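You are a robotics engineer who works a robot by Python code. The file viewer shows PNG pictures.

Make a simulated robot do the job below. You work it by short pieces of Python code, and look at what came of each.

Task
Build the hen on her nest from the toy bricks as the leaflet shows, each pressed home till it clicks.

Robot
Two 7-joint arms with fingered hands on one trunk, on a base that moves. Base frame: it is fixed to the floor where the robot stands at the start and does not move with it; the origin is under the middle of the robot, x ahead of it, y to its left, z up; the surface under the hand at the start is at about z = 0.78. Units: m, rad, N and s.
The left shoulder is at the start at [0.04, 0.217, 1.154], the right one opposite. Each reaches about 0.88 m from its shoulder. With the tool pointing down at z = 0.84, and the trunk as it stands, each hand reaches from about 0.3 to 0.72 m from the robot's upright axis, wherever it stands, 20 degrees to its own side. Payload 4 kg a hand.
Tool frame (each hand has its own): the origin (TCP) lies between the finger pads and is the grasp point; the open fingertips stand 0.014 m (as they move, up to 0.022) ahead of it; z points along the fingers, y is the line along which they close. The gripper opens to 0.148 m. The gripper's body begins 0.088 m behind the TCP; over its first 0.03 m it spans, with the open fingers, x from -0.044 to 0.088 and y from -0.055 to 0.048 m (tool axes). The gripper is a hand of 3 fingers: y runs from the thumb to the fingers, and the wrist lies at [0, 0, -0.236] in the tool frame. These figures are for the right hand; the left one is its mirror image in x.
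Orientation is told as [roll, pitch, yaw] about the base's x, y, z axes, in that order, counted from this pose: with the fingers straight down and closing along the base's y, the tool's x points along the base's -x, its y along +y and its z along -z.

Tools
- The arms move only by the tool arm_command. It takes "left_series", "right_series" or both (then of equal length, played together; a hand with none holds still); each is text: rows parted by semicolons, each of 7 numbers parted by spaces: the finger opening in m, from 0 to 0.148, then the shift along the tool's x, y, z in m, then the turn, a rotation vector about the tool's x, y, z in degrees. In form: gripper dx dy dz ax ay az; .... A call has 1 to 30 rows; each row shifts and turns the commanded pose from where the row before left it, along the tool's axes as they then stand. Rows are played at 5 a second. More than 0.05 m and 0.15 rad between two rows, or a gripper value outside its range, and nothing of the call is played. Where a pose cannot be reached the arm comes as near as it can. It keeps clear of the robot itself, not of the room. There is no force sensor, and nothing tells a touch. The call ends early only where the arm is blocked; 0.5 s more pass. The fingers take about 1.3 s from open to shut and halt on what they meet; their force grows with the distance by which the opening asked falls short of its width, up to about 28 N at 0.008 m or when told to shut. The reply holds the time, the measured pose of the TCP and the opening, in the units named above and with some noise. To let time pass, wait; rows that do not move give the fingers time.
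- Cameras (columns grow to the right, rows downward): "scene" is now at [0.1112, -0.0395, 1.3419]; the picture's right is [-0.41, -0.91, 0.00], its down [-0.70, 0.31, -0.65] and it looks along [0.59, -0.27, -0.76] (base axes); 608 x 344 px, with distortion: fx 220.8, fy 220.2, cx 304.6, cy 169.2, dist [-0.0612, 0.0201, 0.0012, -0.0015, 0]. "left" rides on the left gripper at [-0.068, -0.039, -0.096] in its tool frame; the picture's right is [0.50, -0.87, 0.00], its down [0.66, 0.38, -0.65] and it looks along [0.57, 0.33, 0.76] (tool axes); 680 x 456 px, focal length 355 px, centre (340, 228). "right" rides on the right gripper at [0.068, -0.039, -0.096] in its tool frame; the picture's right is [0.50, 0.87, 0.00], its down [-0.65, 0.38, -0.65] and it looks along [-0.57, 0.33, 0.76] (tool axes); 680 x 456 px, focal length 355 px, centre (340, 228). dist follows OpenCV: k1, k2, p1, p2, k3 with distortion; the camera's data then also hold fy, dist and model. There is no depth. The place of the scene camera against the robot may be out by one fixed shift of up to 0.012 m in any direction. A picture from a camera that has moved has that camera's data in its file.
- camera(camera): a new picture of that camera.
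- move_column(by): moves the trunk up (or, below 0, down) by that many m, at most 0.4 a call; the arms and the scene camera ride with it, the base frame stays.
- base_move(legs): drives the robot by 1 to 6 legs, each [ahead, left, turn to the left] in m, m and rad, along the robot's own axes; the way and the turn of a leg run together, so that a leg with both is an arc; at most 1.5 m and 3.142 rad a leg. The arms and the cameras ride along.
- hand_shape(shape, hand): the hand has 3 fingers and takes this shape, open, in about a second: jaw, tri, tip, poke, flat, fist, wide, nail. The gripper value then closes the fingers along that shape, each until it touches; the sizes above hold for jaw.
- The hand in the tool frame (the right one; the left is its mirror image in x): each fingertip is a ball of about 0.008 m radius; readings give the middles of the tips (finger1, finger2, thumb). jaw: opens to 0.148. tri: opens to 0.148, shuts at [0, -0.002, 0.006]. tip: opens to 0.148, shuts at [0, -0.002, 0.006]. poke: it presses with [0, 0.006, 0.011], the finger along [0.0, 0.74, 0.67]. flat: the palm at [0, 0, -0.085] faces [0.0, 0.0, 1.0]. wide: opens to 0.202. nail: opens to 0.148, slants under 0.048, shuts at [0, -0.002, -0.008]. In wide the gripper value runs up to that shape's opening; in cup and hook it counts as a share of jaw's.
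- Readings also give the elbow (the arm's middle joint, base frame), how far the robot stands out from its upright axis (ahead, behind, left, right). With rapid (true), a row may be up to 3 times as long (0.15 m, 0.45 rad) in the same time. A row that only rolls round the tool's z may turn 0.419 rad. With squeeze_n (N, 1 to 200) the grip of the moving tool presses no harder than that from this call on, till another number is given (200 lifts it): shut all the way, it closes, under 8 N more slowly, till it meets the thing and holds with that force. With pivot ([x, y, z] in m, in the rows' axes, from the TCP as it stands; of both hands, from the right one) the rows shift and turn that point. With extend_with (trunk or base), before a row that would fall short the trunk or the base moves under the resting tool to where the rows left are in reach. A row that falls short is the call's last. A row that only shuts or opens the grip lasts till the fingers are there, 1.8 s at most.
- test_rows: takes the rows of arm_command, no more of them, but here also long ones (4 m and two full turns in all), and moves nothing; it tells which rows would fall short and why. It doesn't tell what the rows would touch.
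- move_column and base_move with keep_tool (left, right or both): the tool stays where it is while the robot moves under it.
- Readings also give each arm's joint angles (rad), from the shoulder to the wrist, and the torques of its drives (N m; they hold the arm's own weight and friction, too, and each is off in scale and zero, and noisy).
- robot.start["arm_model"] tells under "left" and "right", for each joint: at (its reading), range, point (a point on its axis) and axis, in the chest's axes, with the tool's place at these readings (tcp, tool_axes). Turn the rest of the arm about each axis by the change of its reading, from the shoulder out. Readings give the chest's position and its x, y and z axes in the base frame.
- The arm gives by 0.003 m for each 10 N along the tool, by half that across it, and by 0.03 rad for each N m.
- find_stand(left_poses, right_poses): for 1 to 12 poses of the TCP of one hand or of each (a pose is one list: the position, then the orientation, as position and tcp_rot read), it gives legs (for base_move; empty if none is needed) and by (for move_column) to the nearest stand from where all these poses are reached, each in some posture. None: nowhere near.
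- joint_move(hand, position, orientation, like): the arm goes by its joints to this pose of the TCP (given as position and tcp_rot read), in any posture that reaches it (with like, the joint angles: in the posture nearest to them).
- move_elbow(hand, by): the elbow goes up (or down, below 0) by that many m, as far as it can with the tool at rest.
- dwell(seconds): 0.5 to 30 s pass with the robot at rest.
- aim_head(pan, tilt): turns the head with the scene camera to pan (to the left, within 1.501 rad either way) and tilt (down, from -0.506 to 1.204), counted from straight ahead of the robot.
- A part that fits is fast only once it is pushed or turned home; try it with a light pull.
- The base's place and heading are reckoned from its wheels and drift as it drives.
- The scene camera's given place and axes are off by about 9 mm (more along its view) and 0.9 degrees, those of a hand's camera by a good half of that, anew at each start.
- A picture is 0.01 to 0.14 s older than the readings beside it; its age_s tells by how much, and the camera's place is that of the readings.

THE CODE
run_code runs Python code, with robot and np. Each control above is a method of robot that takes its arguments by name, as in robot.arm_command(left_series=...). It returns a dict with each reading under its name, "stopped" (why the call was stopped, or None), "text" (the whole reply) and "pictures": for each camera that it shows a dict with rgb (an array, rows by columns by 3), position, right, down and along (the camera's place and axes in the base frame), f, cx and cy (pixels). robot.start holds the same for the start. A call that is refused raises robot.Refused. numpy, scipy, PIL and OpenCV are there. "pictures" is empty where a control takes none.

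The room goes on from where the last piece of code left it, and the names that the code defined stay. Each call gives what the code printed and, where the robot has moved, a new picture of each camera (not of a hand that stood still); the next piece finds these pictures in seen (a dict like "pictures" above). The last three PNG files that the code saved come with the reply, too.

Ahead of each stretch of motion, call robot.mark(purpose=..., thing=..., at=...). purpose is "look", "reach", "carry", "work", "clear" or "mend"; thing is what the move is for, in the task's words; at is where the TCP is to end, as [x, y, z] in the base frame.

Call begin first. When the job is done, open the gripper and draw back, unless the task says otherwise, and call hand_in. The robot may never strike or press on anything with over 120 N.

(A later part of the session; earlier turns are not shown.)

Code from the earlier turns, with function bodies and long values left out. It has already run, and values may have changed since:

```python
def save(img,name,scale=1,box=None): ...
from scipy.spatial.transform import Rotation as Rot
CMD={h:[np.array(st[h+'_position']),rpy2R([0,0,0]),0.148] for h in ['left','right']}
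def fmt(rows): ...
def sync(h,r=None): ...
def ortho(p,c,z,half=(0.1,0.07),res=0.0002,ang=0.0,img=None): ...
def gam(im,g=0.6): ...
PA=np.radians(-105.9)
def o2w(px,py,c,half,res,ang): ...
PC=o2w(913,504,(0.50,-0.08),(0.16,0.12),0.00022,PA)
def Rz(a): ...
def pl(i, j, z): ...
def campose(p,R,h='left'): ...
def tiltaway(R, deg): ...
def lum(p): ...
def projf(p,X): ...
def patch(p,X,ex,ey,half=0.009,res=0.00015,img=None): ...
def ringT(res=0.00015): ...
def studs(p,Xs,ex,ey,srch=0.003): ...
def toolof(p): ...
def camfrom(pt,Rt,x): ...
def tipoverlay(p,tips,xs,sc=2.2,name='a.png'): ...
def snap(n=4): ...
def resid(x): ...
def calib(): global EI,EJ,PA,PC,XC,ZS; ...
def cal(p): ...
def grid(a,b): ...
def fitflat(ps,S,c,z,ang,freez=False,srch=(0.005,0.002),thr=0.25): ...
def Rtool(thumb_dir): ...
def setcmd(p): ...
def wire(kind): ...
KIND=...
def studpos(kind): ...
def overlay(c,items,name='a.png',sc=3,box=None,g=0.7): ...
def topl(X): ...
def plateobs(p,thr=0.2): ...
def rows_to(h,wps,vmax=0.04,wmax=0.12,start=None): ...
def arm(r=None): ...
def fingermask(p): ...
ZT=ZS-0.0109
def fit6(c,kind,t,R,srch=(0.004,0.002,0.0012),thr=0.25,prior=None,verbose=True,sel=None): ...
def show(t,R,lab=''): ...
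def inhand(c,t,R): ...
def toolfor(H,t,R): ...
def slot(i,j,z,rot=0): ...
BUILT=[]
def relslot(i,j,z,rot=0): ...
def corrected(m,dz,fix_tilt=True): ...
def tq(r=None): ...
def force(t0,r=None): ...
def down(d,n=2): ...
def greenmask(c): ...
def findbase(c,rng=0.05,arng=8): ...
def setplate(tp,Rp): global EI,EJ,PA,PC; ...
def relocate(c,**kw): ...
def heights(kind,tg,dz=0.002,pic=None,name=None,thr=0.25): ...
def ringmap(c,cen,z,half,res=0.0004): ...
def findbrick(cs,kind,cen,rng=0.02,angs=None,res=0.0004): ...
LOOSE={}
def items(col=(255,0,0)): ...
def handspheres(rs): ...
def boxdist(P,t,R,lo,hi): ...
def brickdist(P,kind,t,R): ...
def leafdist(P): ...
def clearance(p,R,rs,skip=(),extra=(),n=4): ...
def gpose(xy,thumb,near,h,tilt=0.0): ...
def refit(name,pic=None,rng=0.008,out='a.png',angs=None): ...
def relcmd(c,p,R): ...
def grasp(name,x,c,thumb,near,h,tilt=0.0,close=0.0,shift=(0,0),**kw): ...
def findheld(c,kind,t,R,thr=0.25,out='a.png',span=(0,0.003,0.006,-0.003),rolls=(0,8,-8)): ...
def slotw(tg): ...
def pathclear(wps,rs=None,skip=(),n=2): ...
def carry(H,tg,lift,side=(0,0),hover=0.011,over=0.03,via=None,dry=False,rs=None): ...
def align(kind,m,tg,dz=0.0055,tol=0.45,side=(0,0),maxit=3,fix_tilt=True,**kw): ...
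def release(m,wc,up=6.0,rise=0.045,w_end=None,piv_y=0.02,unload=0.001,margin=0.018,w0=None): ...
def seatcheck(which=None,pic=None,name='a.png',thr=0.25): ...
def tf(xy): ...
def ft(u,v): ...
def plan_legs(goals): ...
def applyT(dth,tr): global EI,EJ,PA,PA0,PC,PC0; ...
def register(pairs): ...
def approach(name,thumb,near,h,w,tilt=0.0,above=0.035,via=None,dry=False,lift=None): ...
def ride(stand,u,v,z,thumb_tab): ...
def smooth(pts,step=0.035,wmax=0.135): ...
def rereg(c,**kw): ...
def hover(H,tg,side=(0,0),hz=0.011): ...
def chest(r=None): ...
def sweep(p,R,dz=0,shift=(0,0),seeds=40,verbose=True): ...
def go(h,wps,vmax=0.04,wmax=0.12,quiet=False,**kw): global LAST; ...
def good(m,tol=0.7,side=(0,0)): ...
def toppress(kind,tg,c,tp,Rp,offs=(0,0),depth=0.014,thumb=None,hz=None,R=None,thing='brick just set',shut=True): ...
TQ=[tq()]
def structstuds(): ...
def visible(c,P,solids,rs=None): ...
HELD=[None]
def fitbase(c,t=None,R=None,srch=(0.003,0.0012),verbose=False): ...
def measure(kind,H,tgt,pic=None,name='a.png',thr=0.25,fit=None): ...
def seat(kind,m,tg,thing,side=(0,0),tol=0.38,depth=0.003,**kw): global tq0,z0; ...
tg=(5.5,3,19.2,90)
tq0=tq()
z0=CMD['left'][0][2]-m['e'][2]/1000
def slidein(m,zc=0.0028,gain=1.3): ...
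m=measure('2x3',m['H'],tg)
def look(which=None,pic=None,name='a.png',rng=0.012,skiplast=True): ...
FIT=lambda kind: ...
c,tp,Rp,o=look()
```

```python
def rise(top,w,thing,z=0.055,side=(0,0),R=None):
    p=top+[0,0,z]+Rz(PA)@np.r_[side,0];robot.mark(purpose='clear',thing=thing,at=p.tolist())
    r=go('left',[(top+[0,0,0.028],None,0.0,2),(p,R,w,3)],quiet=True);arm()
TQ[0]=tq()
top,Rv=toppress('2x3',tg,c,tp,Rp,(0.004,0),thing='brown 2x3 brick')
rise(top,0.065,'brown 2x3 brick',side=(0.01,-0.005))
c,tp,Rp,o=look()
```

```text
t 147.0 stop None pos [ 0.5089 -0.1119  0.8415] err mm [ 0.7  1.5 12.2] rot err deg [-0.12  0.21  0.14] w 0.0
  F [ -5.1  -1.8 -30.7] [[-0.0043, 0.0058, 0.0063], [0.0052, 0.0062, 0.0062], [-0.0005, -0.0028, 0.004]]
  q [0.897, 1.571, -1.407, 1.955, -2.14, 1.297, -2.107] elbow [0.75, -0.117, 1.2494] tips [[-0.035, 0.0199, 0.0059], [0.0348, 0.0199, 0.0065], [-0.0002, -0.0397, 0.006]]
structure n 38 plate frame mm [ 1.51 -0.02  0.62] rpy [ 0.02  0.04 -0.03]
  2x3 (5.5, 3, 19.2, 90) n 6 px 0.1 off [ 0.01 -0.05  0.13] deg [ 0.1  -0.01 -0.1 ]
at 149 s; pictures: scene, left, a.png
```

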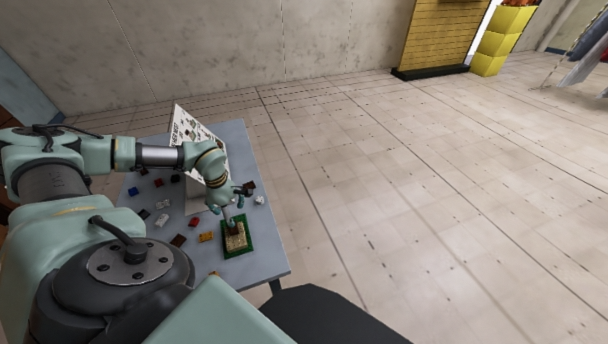

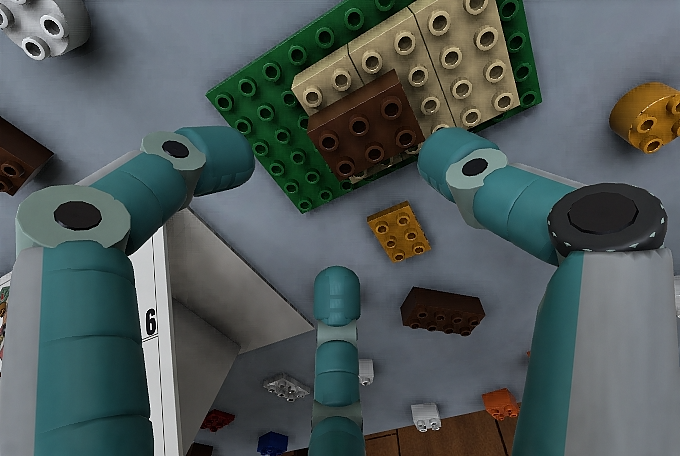

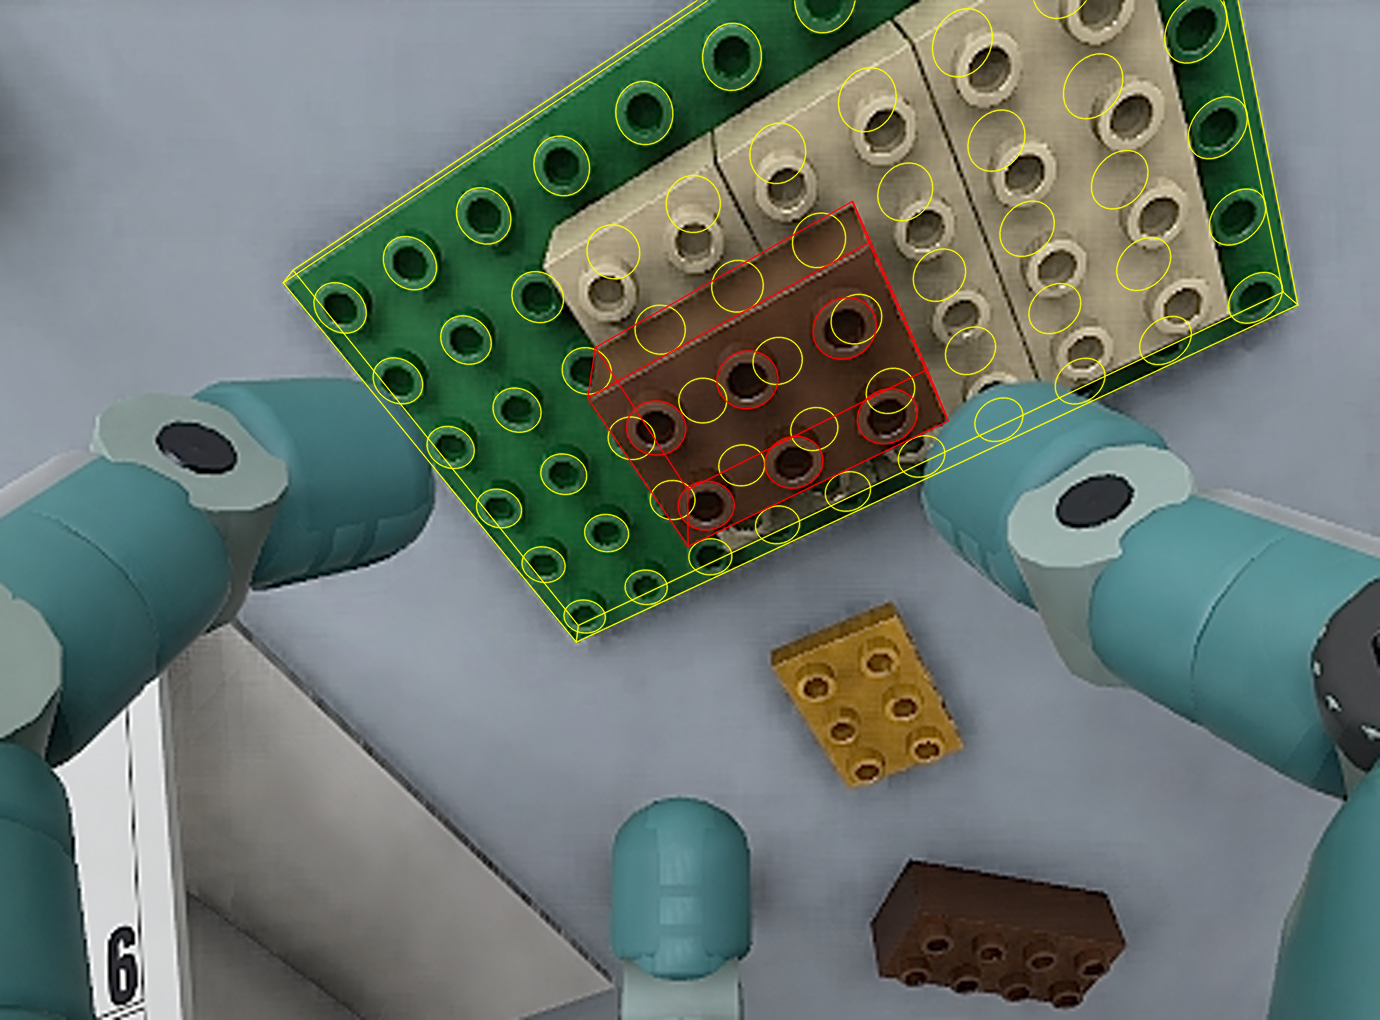

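```python
robot.mark(purpose='reach',thing='brown 2x3 brick',at=[*LOOSE['brown3'][1],0.80])
print(np.degrees(LOOSE['brown3'][2]+np.pi/2))
if approach('brown3',LOOSE['brown3'][2]+np.pi/2,0.008,0.015,0.064,above=0.04):
    x,c,scv=refit('brown3',rng=0.015)
```

```text
163.13345549067606
12 rows [(29.7, 'brown3', 'f1', 11), (36.3, 'brown3', 'f1', 10)] at grip [(36.9, 'egg', 'f2'), (47.8, 'leaflet', 'f2'), (73.5, 'plate', 'f2')]
every row is in reach
t 151.9 stop None pos [ 0.3641 -0.2711  0.8411] err mm [ 0.8 -0.8  0.5] rot err deg [ 0.22 -0.07 -0.22] w 0.0639
  q [1.065, 1.033, -1.347, 0.829, -2.033, 1.473, -1.272] elbow [0.5763, -0.1081, 1.1697] tips [[-0.035, 0.0199, 0.0059], [0.0348, 0.0199, 0.0065], [-0.0002, -0.0397, 0.006]]
fit [ 0.367  -0.2773  0.8031] 81.78 n [6] rms px 0.06
brown3 score 0.56 moved mm [-3.9 -4.7] deg 8.6 dz -0.2
at 152 s; pictures: scene, left, a.png
```

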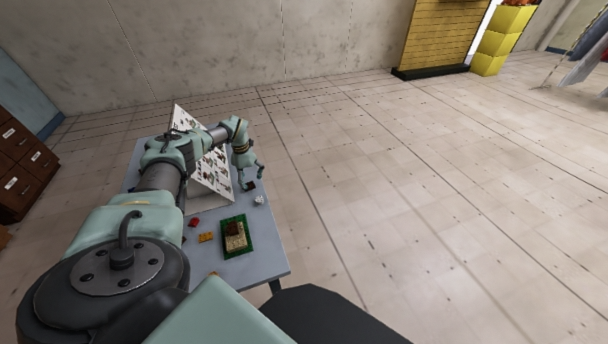

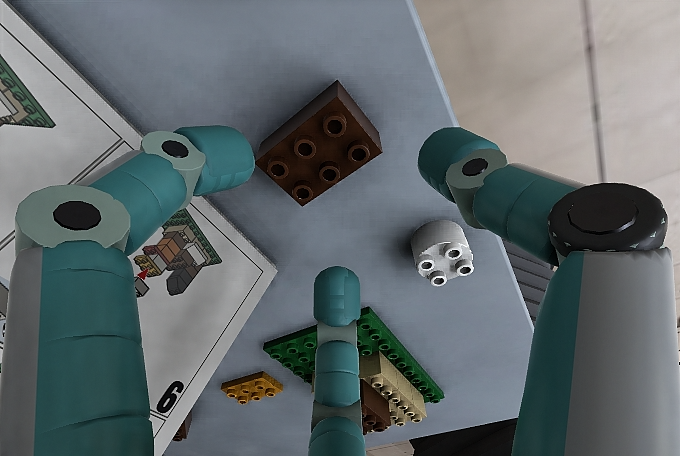

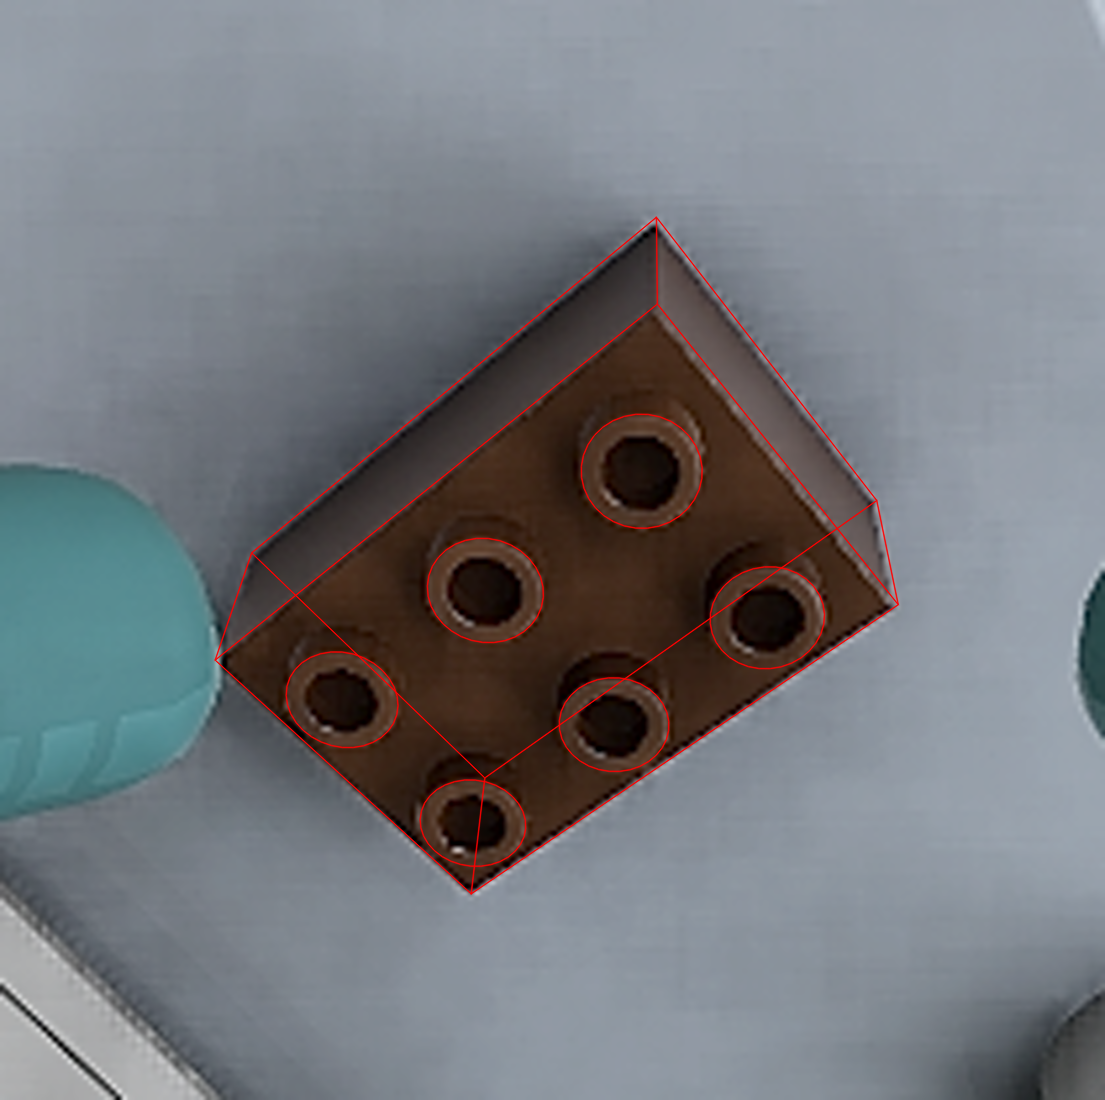

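```python
def heldclear(wps,H,kind):
    a,b,h,sl=KIND[kind];C=np.array([[x,y,0] for x in np.linspace(-a*.008,a*.008,5) for y in np.linspace(-b*.008,b*.008,7)]);best=(9,)
    obs=[(k,v[0],np.r_[v[1],ZT],Rz(v[2])) for k,v in LOOSE.items()]+[(str(t_),k,*slotw(t_)) for k,t_ in BUILT]+[('plate','base',np.r_[PC,ZT],Rz(PA))]
    prev=CMD['left']
    for n,w in enumerate(wps):
        for s in(0.5,1):
            P=(C@H[1].T+H[0])@w[1].T+prev[0]+(w[0]-prev[0])*s
            for k,kd,t,R in obs:
                D=brickdist(P,kd,t,R).min()
                if D<best[0]:best=(D,k,n)
        prev=w
    return round(best[0]*1000,1),best[1],best[2]
def carry(kind,H,tg,lift,side=(0,0),hz=0.009,over=0.03,via=None,dry=False,rs=None,lead=0.008):
    pt,Rt=hover(H,tg,side,hz);p0,R0_,g=CMD['left']
    z=max(p0[2]+lift,pt[2]+over);dv=(pt-p0)*[1,1,0];dv/=np.linalg.norm(dv)
    pts=[(np.r_[p0[:2],p0[2]+min(lift,0.035)],R0_,g)]+(via or [])+[(np.r_[pt[:2]-lead*dv[:2],z],Rt,g),(pt+[0,0,0.012],Rt,g),(pt,Rt,g)]
    if not via and z>p0[2]+0.05: pts.insert(1,(np.r_[(p0+(pt-p0)*0.4)[:2],z],R0_@Rot.from_rotvec(0.4*Rot.from_matrix(R0_.T@Rt).as_rotvec()).as_matrix(),g))
    wps=smooth(pts);print(len(wps),'rows',pathclear(wps[1:],rs),'held',heldclear(wps[1:-1],H,kind),'end',clearance(*toolfor(H,*slotw(tg)),rs or [0.04,0.04,0.004],n=3))
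    rows,_=rows_to('left',wps);tx=robot.test_rows(left_series=fmt(rows))['text'].split('\n')[0];print(tx)
    if dry or not tx.startswith('every'): return None
    r=go('left',wps);arm();return r
pic,c,t,R=grasp('brown3',x,c,x[3]+np.pi/2,0.008,0.0155,squeeze_n=200)
H=findheld(c,'2x3',t,R,span=(0.003,0,0.006,-0.003),out=None)
tg=(2.5,3,19.2,90);LOOSE.pop('brown3')
robot.mark(purpose='carry',thing='brown 2x3 brick',at=toolfor(H,*slotw(tg))[0].tolist())
if carry('2x3',H,tg,0.045,side=(-0.004,0),over=0.03,rs=[0.024,0.024,0.016],lead=0.0):
    m=measure('2x3',H,tg)
```

```text
t 155.5 stop None pos [ 0.3611 -0.2753  0.8007] err mm [ 1.5  0.8 -0.2] rot err deg [ 0.05 -0.37 -0.03] w 0.0325
  q [1.014, 0.913, -1.318, 0.592, -2.0, 1.401, -1.216] elbow [0.5419, -0.0883, 1.142] tips [[-0.0186, 0.0098, 0.0055], [0.0218, 0.0122, 0.0052], [-0.0003, -0.0187, 0.0043]]
held: n 6 max px 0.16 in hand [ 2.3  9.  18.8] tilt [0.1 1. ]
16 rows [(8.6, "('2x4', (2, 3, 0, 180))", 'f1', 14), (12.9, "('2x4', (4, 3, 0, 180))", 'f1', 14)] held (np.float64(4.3), '(5.5, 3, 19.2, 90)', 13) end [(-0.4, "('2x4', (2, 3, 0, 180))", 'f1'), (3.4, "('2x4', (4, 3, 0, 180))", 'f1'), (9.7, "('2x3', (5.5, 3, 19.2, 90))", 'f2')]
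every row is in reach
t 159.9 stop None pos [ 0.5238 -0.0499  0.8321] err mm [-0.6  0.3 -0.8] rot err deg [ 0.2  -0.12 -0.19] w 0.0318
  q [0.792, 1.52, -1.532, 2.145, -2.4, 1.168, -1.731] elbow [0.7423, -0.1185, 1.2344] tips [[-0.0191, 0.0112, 0.0053], [0.0219, 0.0129, 0.0054], [-0.0002, -0.0179, 0.0043]]
OFF mm [-3.01 -2.65  9.3 ] deg [-0.21  0.38 -0.77] | n (6, 0.14) in hand [ 1.6 10.1 18.7] | base [-0.6  0.7] -0.2 [-0.03 -0.1  -0.1 ]
at 160 s; pictures: scene, left, a.png
```

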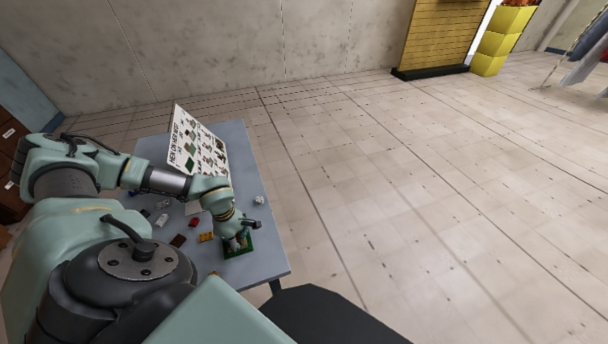

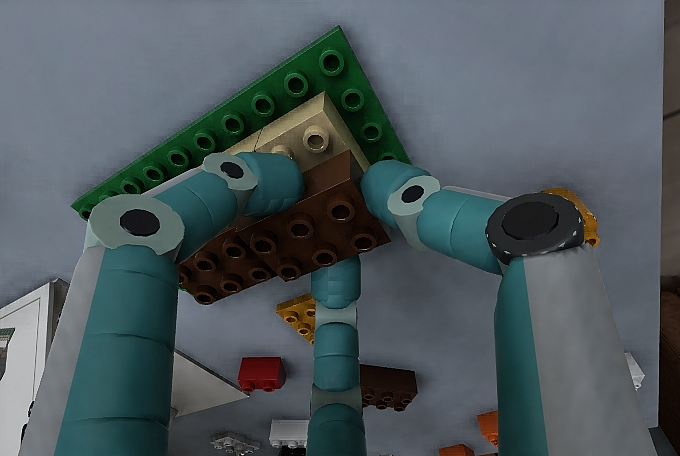

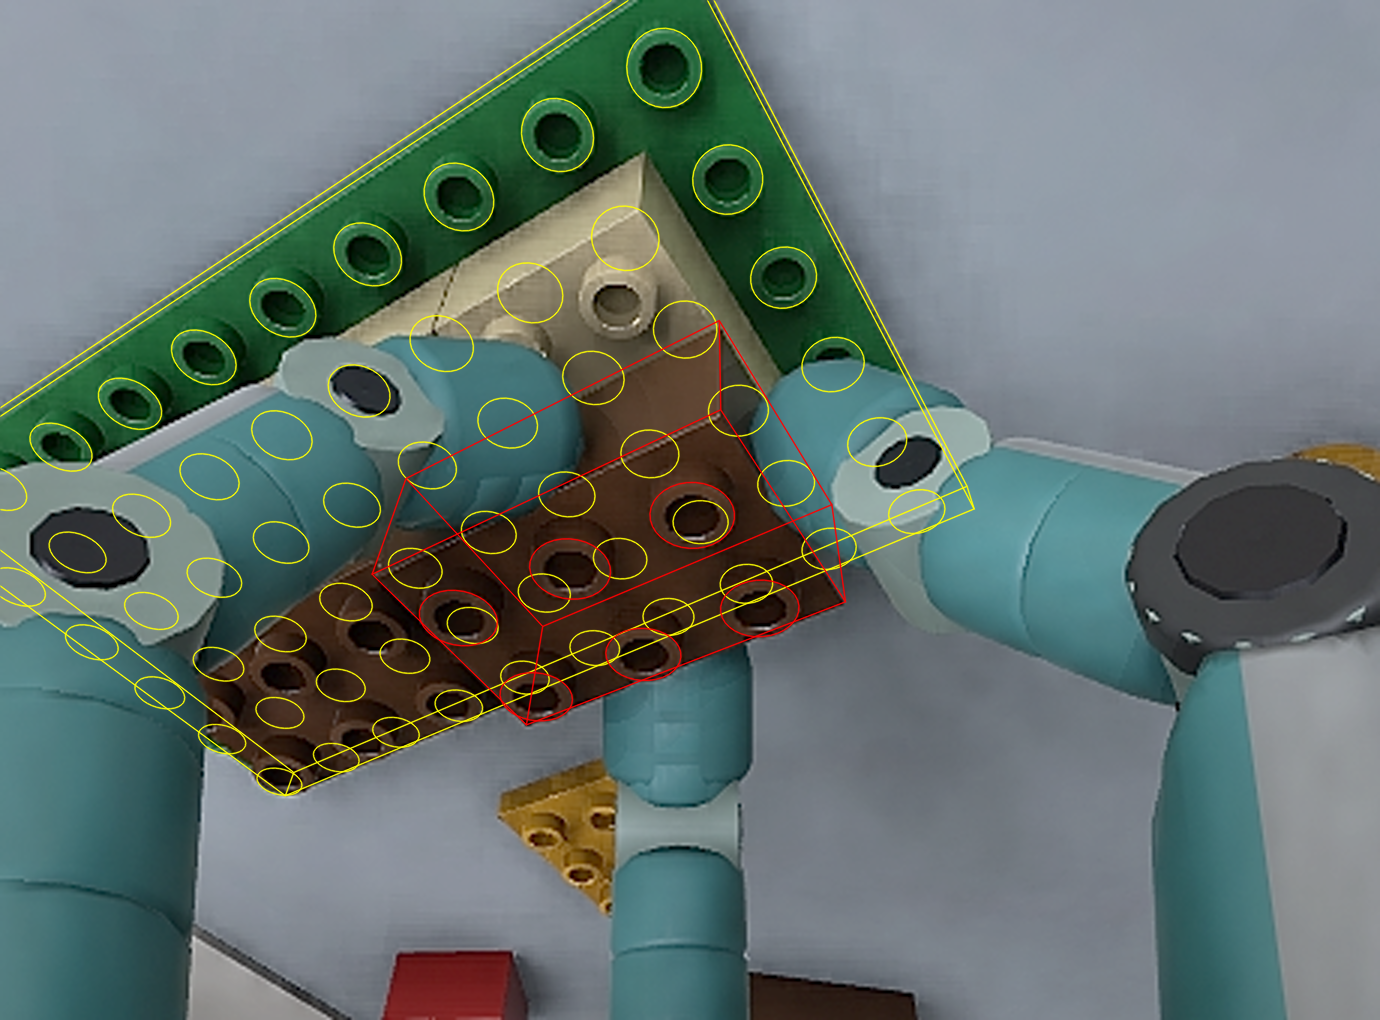

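```python
def seat(kind,m,tg,thing,side=(0,0),depth=0.002,out='a.png',tilt_tol=1.6,**kw):
    global tq0,z0
    for it in range(3):
        if it and np.hypot(*m['e'][:2])<1.2 and abs(m['er'][2])<1.0 and np.abs(m['er'][:2]).max()<tilt_tol and m['e'][2]<7: break
        p,R=corrected(m,0.0056);p=p+Rz(PA)@np.r_[side,0];drop=CMD['left'][0][2]-p[2]
        go('left',[(p+[0,0,max(drop,0)*0.4],R,None,1),(p,R,None,1)] if drop>0.002 else [(p,R,None,1)],quiet=True);m=measure(kind,m['H'],tg,name=None,**kw)
    tq0=tq();TQ[0]=tq0;z0=CMD['left'][0][2]-m['e'][2]/1000
    robot.mark(purpose='work',thing=thing,at=[*CMD['left'][0][:2],z0])
    for it in range(3):
        if it==0: slidein(m,gain=1.2)
        else:
            p,R=corrected(m,0.0,False);p=p+0.3*(p-CMD['left'][0])*[1,1,0];p[2]=z0+0.0028;pu=(p+CMD['left'][0])/2;pu[2]=z0+0.0046
            go('left',[(pu,R,None,1),(p,R,None,1)],quiet=True)
        m=measure(kind,m['H'],tg,name=None,**kw)
        if m['e'][2]<3.85 and np.hypot(*m['e'][:2])<0.45: break
    else:
        print('not in');return m,False
    if depth is not None: down(depth,2);m=measure(kind,m['H'],tg,name=out,**kw)
    return m,True
m,ok=seat('2x3',m,tg,'brown 2x3 brick',side=(-0.0004,0));print(ok)
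```

```text
OFF mm [0.4  0.97 6.5 ] deg [ 0.18 -0.34  0.11] | n (6, 0.11) in hand [ 1.7 10.3 18.7] | base [-1.   1.3] -0.5 [ 0.02 -0.2  -0.11]
  F [-1.   1.6 -2.2]
OFF mm [-0.14 -0.22  3.53] deg [ 0.3  -0.34  0.01] | n (6, 0.05) in hand [ 1.6 10.4 18.3] | base [-0.5  0.1] -0.3 [-0.09 -0.09 -0.19]
t 162.2 stop None pos [ 0.525  -0.0521  0.826 ] err mm [-0.1  0.5  5.4] rot err deg [-0.26 -0.    0.13] w 0.0316
  F [ -1.6   0.8 -13. ] [ 2.7   7.18  1.62  1.45 -0.12 -0.36 -0.01] [[-0.0191, 0.0112, 0.0053], [0.0228, 0.0129, 0.0043], [-0.0002, -0.0179, 0.0043]]
OFF mm [-0.01 -0.2   2.98] deg [ 0.18 -1.2  -0.04] | n (6, 0.13) in hand [ 1.6 10.6 17.9] | base [-0.8  1. ] -0.0 [-0.05 -0.17 -0.06]
True
at 162 s; pictures: scene, left, a.png
```

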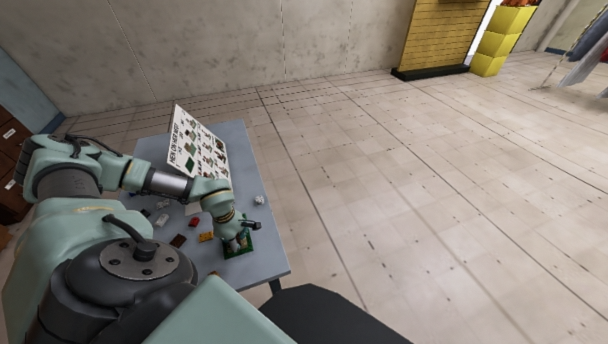

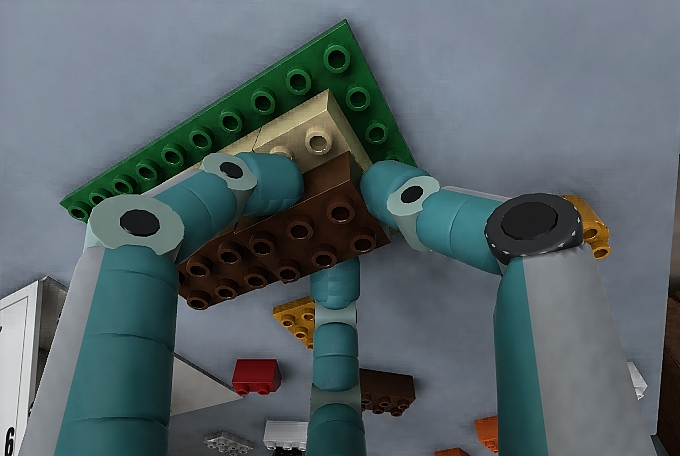

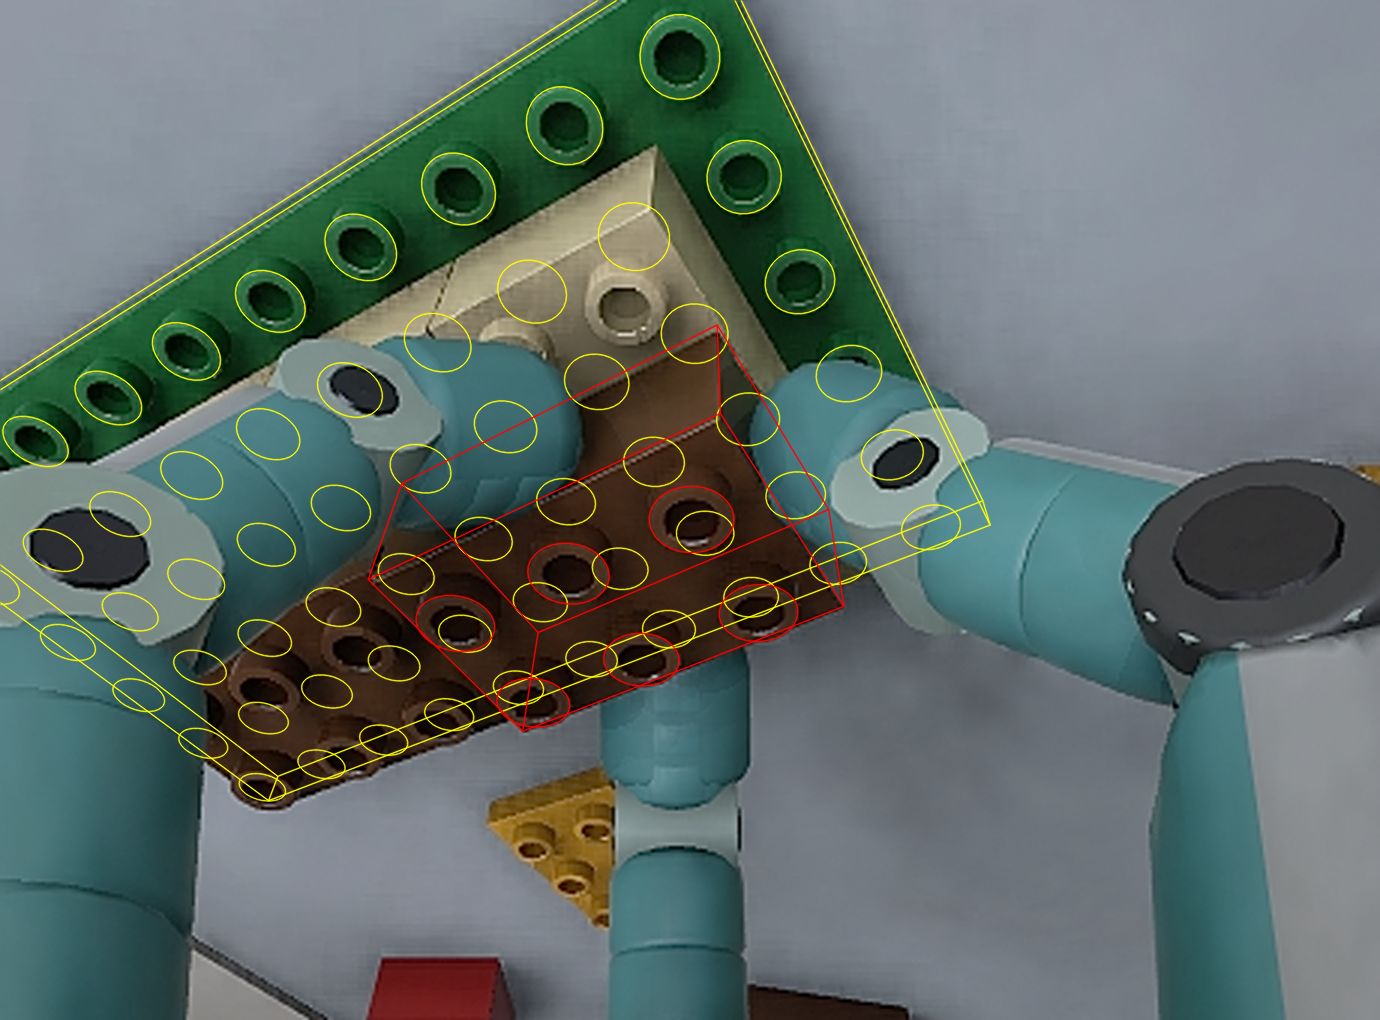

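```python
def finish(kind,m,tg,thing,wc=0.036,piv_y=0.012,offs=(0,0),depth=0.014,thumb=None,up=2,w_next=0.065,side=(0,0),which=None,margin=0.016,unload=0.002,hz=None):
    BUILT.append((kind,tg))
    robot.mark(purpose='clear',thing=thing,at=(m['c']['pt']+[0,0,0.03]).tolist())
    release(m,wc,up=up,unload=unload,piv_y=piv_y,rise=0.032,w_end=wc+0.006,margin=margin)
    c,tp,Rp,o=look(name=None);k=len(BUILT)-1
    if k in o and (np.hypot(*o[k][0][:2])>1.0 or o[k][0][2]>4.2): print('brick is off');return c,tp,Rp,o
    TQ[0]=tq();top,Rv=toppress(kind,tg,c,tp,Rp,offs,depth,thumb,thing=thing,hz=hz)
    rise(top,w_next,thing,side=side)
    return look(which)
c,tp,Rp,o=finish('2x3',m,tg,'brown 2x3 brick',offs=(0.001,0),w_next=0.08,side=(0.005,0.0),which=[3,4])
```

```text
t 164.5 stop None pos [ 0.5249 -0.0528  0.8605] err mm [-0.1  0.1  0.1] rot err deg [ 0.19  0.23 -0.1 ] w 0.0435
  q [0.826, 1.567, -1.478, 2.149, -2.265, 1.218, -1.841] elbow [0.7557, -0.1172, 1.247] tips [[-0.0248, 0.0136, 0.0059], [0.0248, 0.0149, 0.0057], [0.0007, -0.029, 0.0052]]
structure n 26 plate frame mm [-0.1   1.33 -0.17] rpy [ 0.12  0.05 -0.12]
  2x3 (2.5, 3, 19.2, 90) n 6 px 0.16 off [-0.09 -0.13  2.88] deg [ 0.48 -1.3   0.05]
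t 167.5 stop None pos [ 0.5247 -0.0654  0.8442] err mm [ 0.5 -0.5 15.1] rot err deg [-0.38  0.11  0.57] w 0.0
  F [ -7.   3. -34.] [[-0.0055, 0.003, 0.005], [0.0056, 0.0033, 0.0046], [-0.0003, -0.0052, 0.0059]]
  q [0.838, 1.614, -1.421, 2.164, -2.248, 1.271, -1.897] elbow [0.7612, -0.1179, 1.2612] tips [[-0.0395, 0.0232, 0.0064], [0.0405, 0.0234, 0.0063], [0.0005, -0.0471, 0.0061]]
structure n 33 plate frame mm [-0.04 -1.1  -0.6 ] rpy [0.1  0.07 0.09]
  2x3 (5.5, 3, 19.2, 90) n 6 px 0.09 off [0.06 0.   0.  ] deg [ 0.01 -0.15  0.02]
  2x3 (2.5, 3, 19.2, 90) n 6 px 0.05 off [-0.17 -0.06  0.22] deg [0.09 0.21 0.19]
at 169 s; pictures: scene, left, a.png
```

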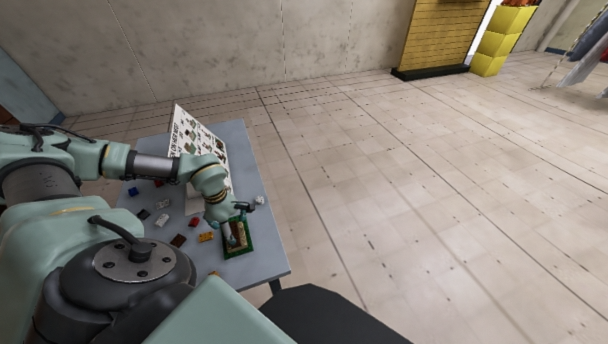

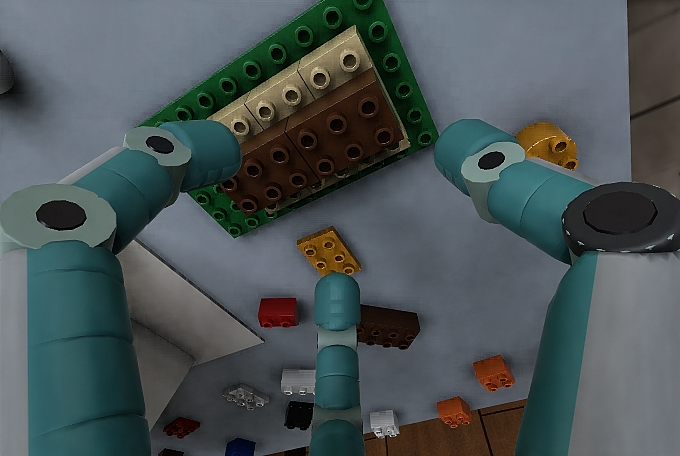

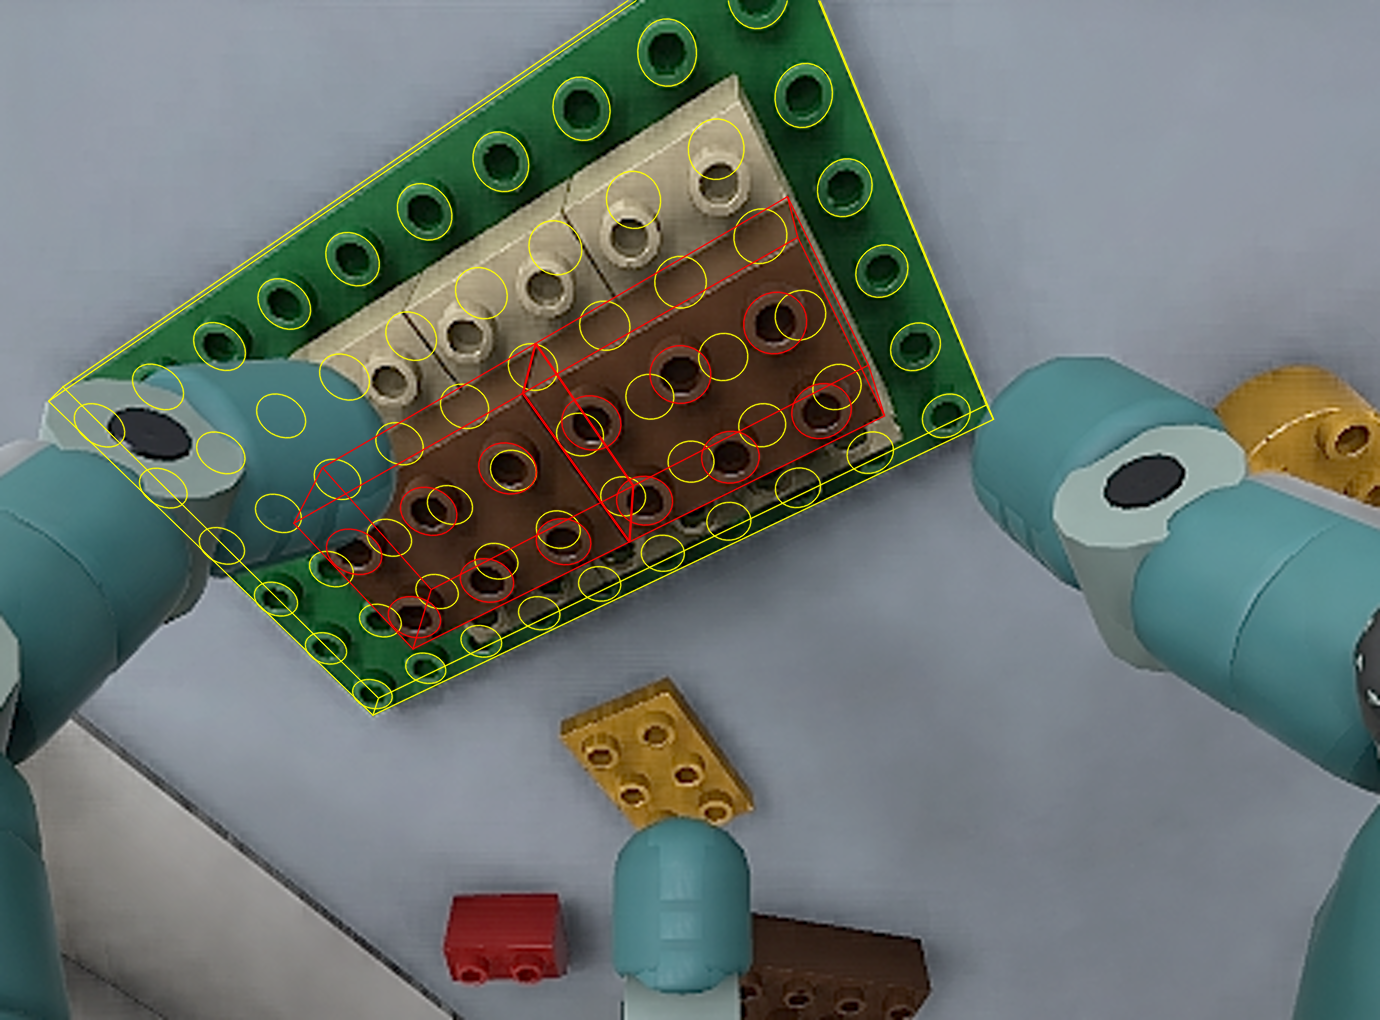

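```python
robot.mark(purpose='reach',thing='white slope',at=[*LOOSE['white2'][1],0.80])
if approach('white2',LOOSE['white2'][2],0.014,0.0135,0.076,above=0.035):
    VS=snap(6);x,c,scv=refit('white2',VS,rng=0.008)
    save(VS['rgb'],'b.png',6,(210,60,440,260))
```

```text
10 rows [(22.6, 'white2', 'f1', 9), (28.7, 'white1', 'f1', 9)] at grip [(8.6, 'white1', 'f1'), (38.6, 'or1', 'f2'), (89.7, 'or2', 'f2')]
every row is in reach
t 172.2 stop None pos [ 0.8906 -0.0814  0.8337] err mm [-0.4  0.  -0.4] rot err deg [-0.13  0.02 -0.09] w 0.0761
  q [0.744, 1.983, -2.389, 1.859, -1.892, -0.038, -2.447] elbow [0.8662, -0.0568, 1.3475] tips [[-0.0395, 0.0232, 0.0064], [0.0405, 0.0234, 0.0063], [0.0008, -0.0464, 0.0055]]
fit [ 0.8833 -0.0952  0.8033] 56.26 n [3] rms px 0.07
white2 score 0.49 moved mm [ 0.1 -2.2] deg 0.5 dz 0.0
at 172 s; pictures: scene, left, a.png, b.png
```

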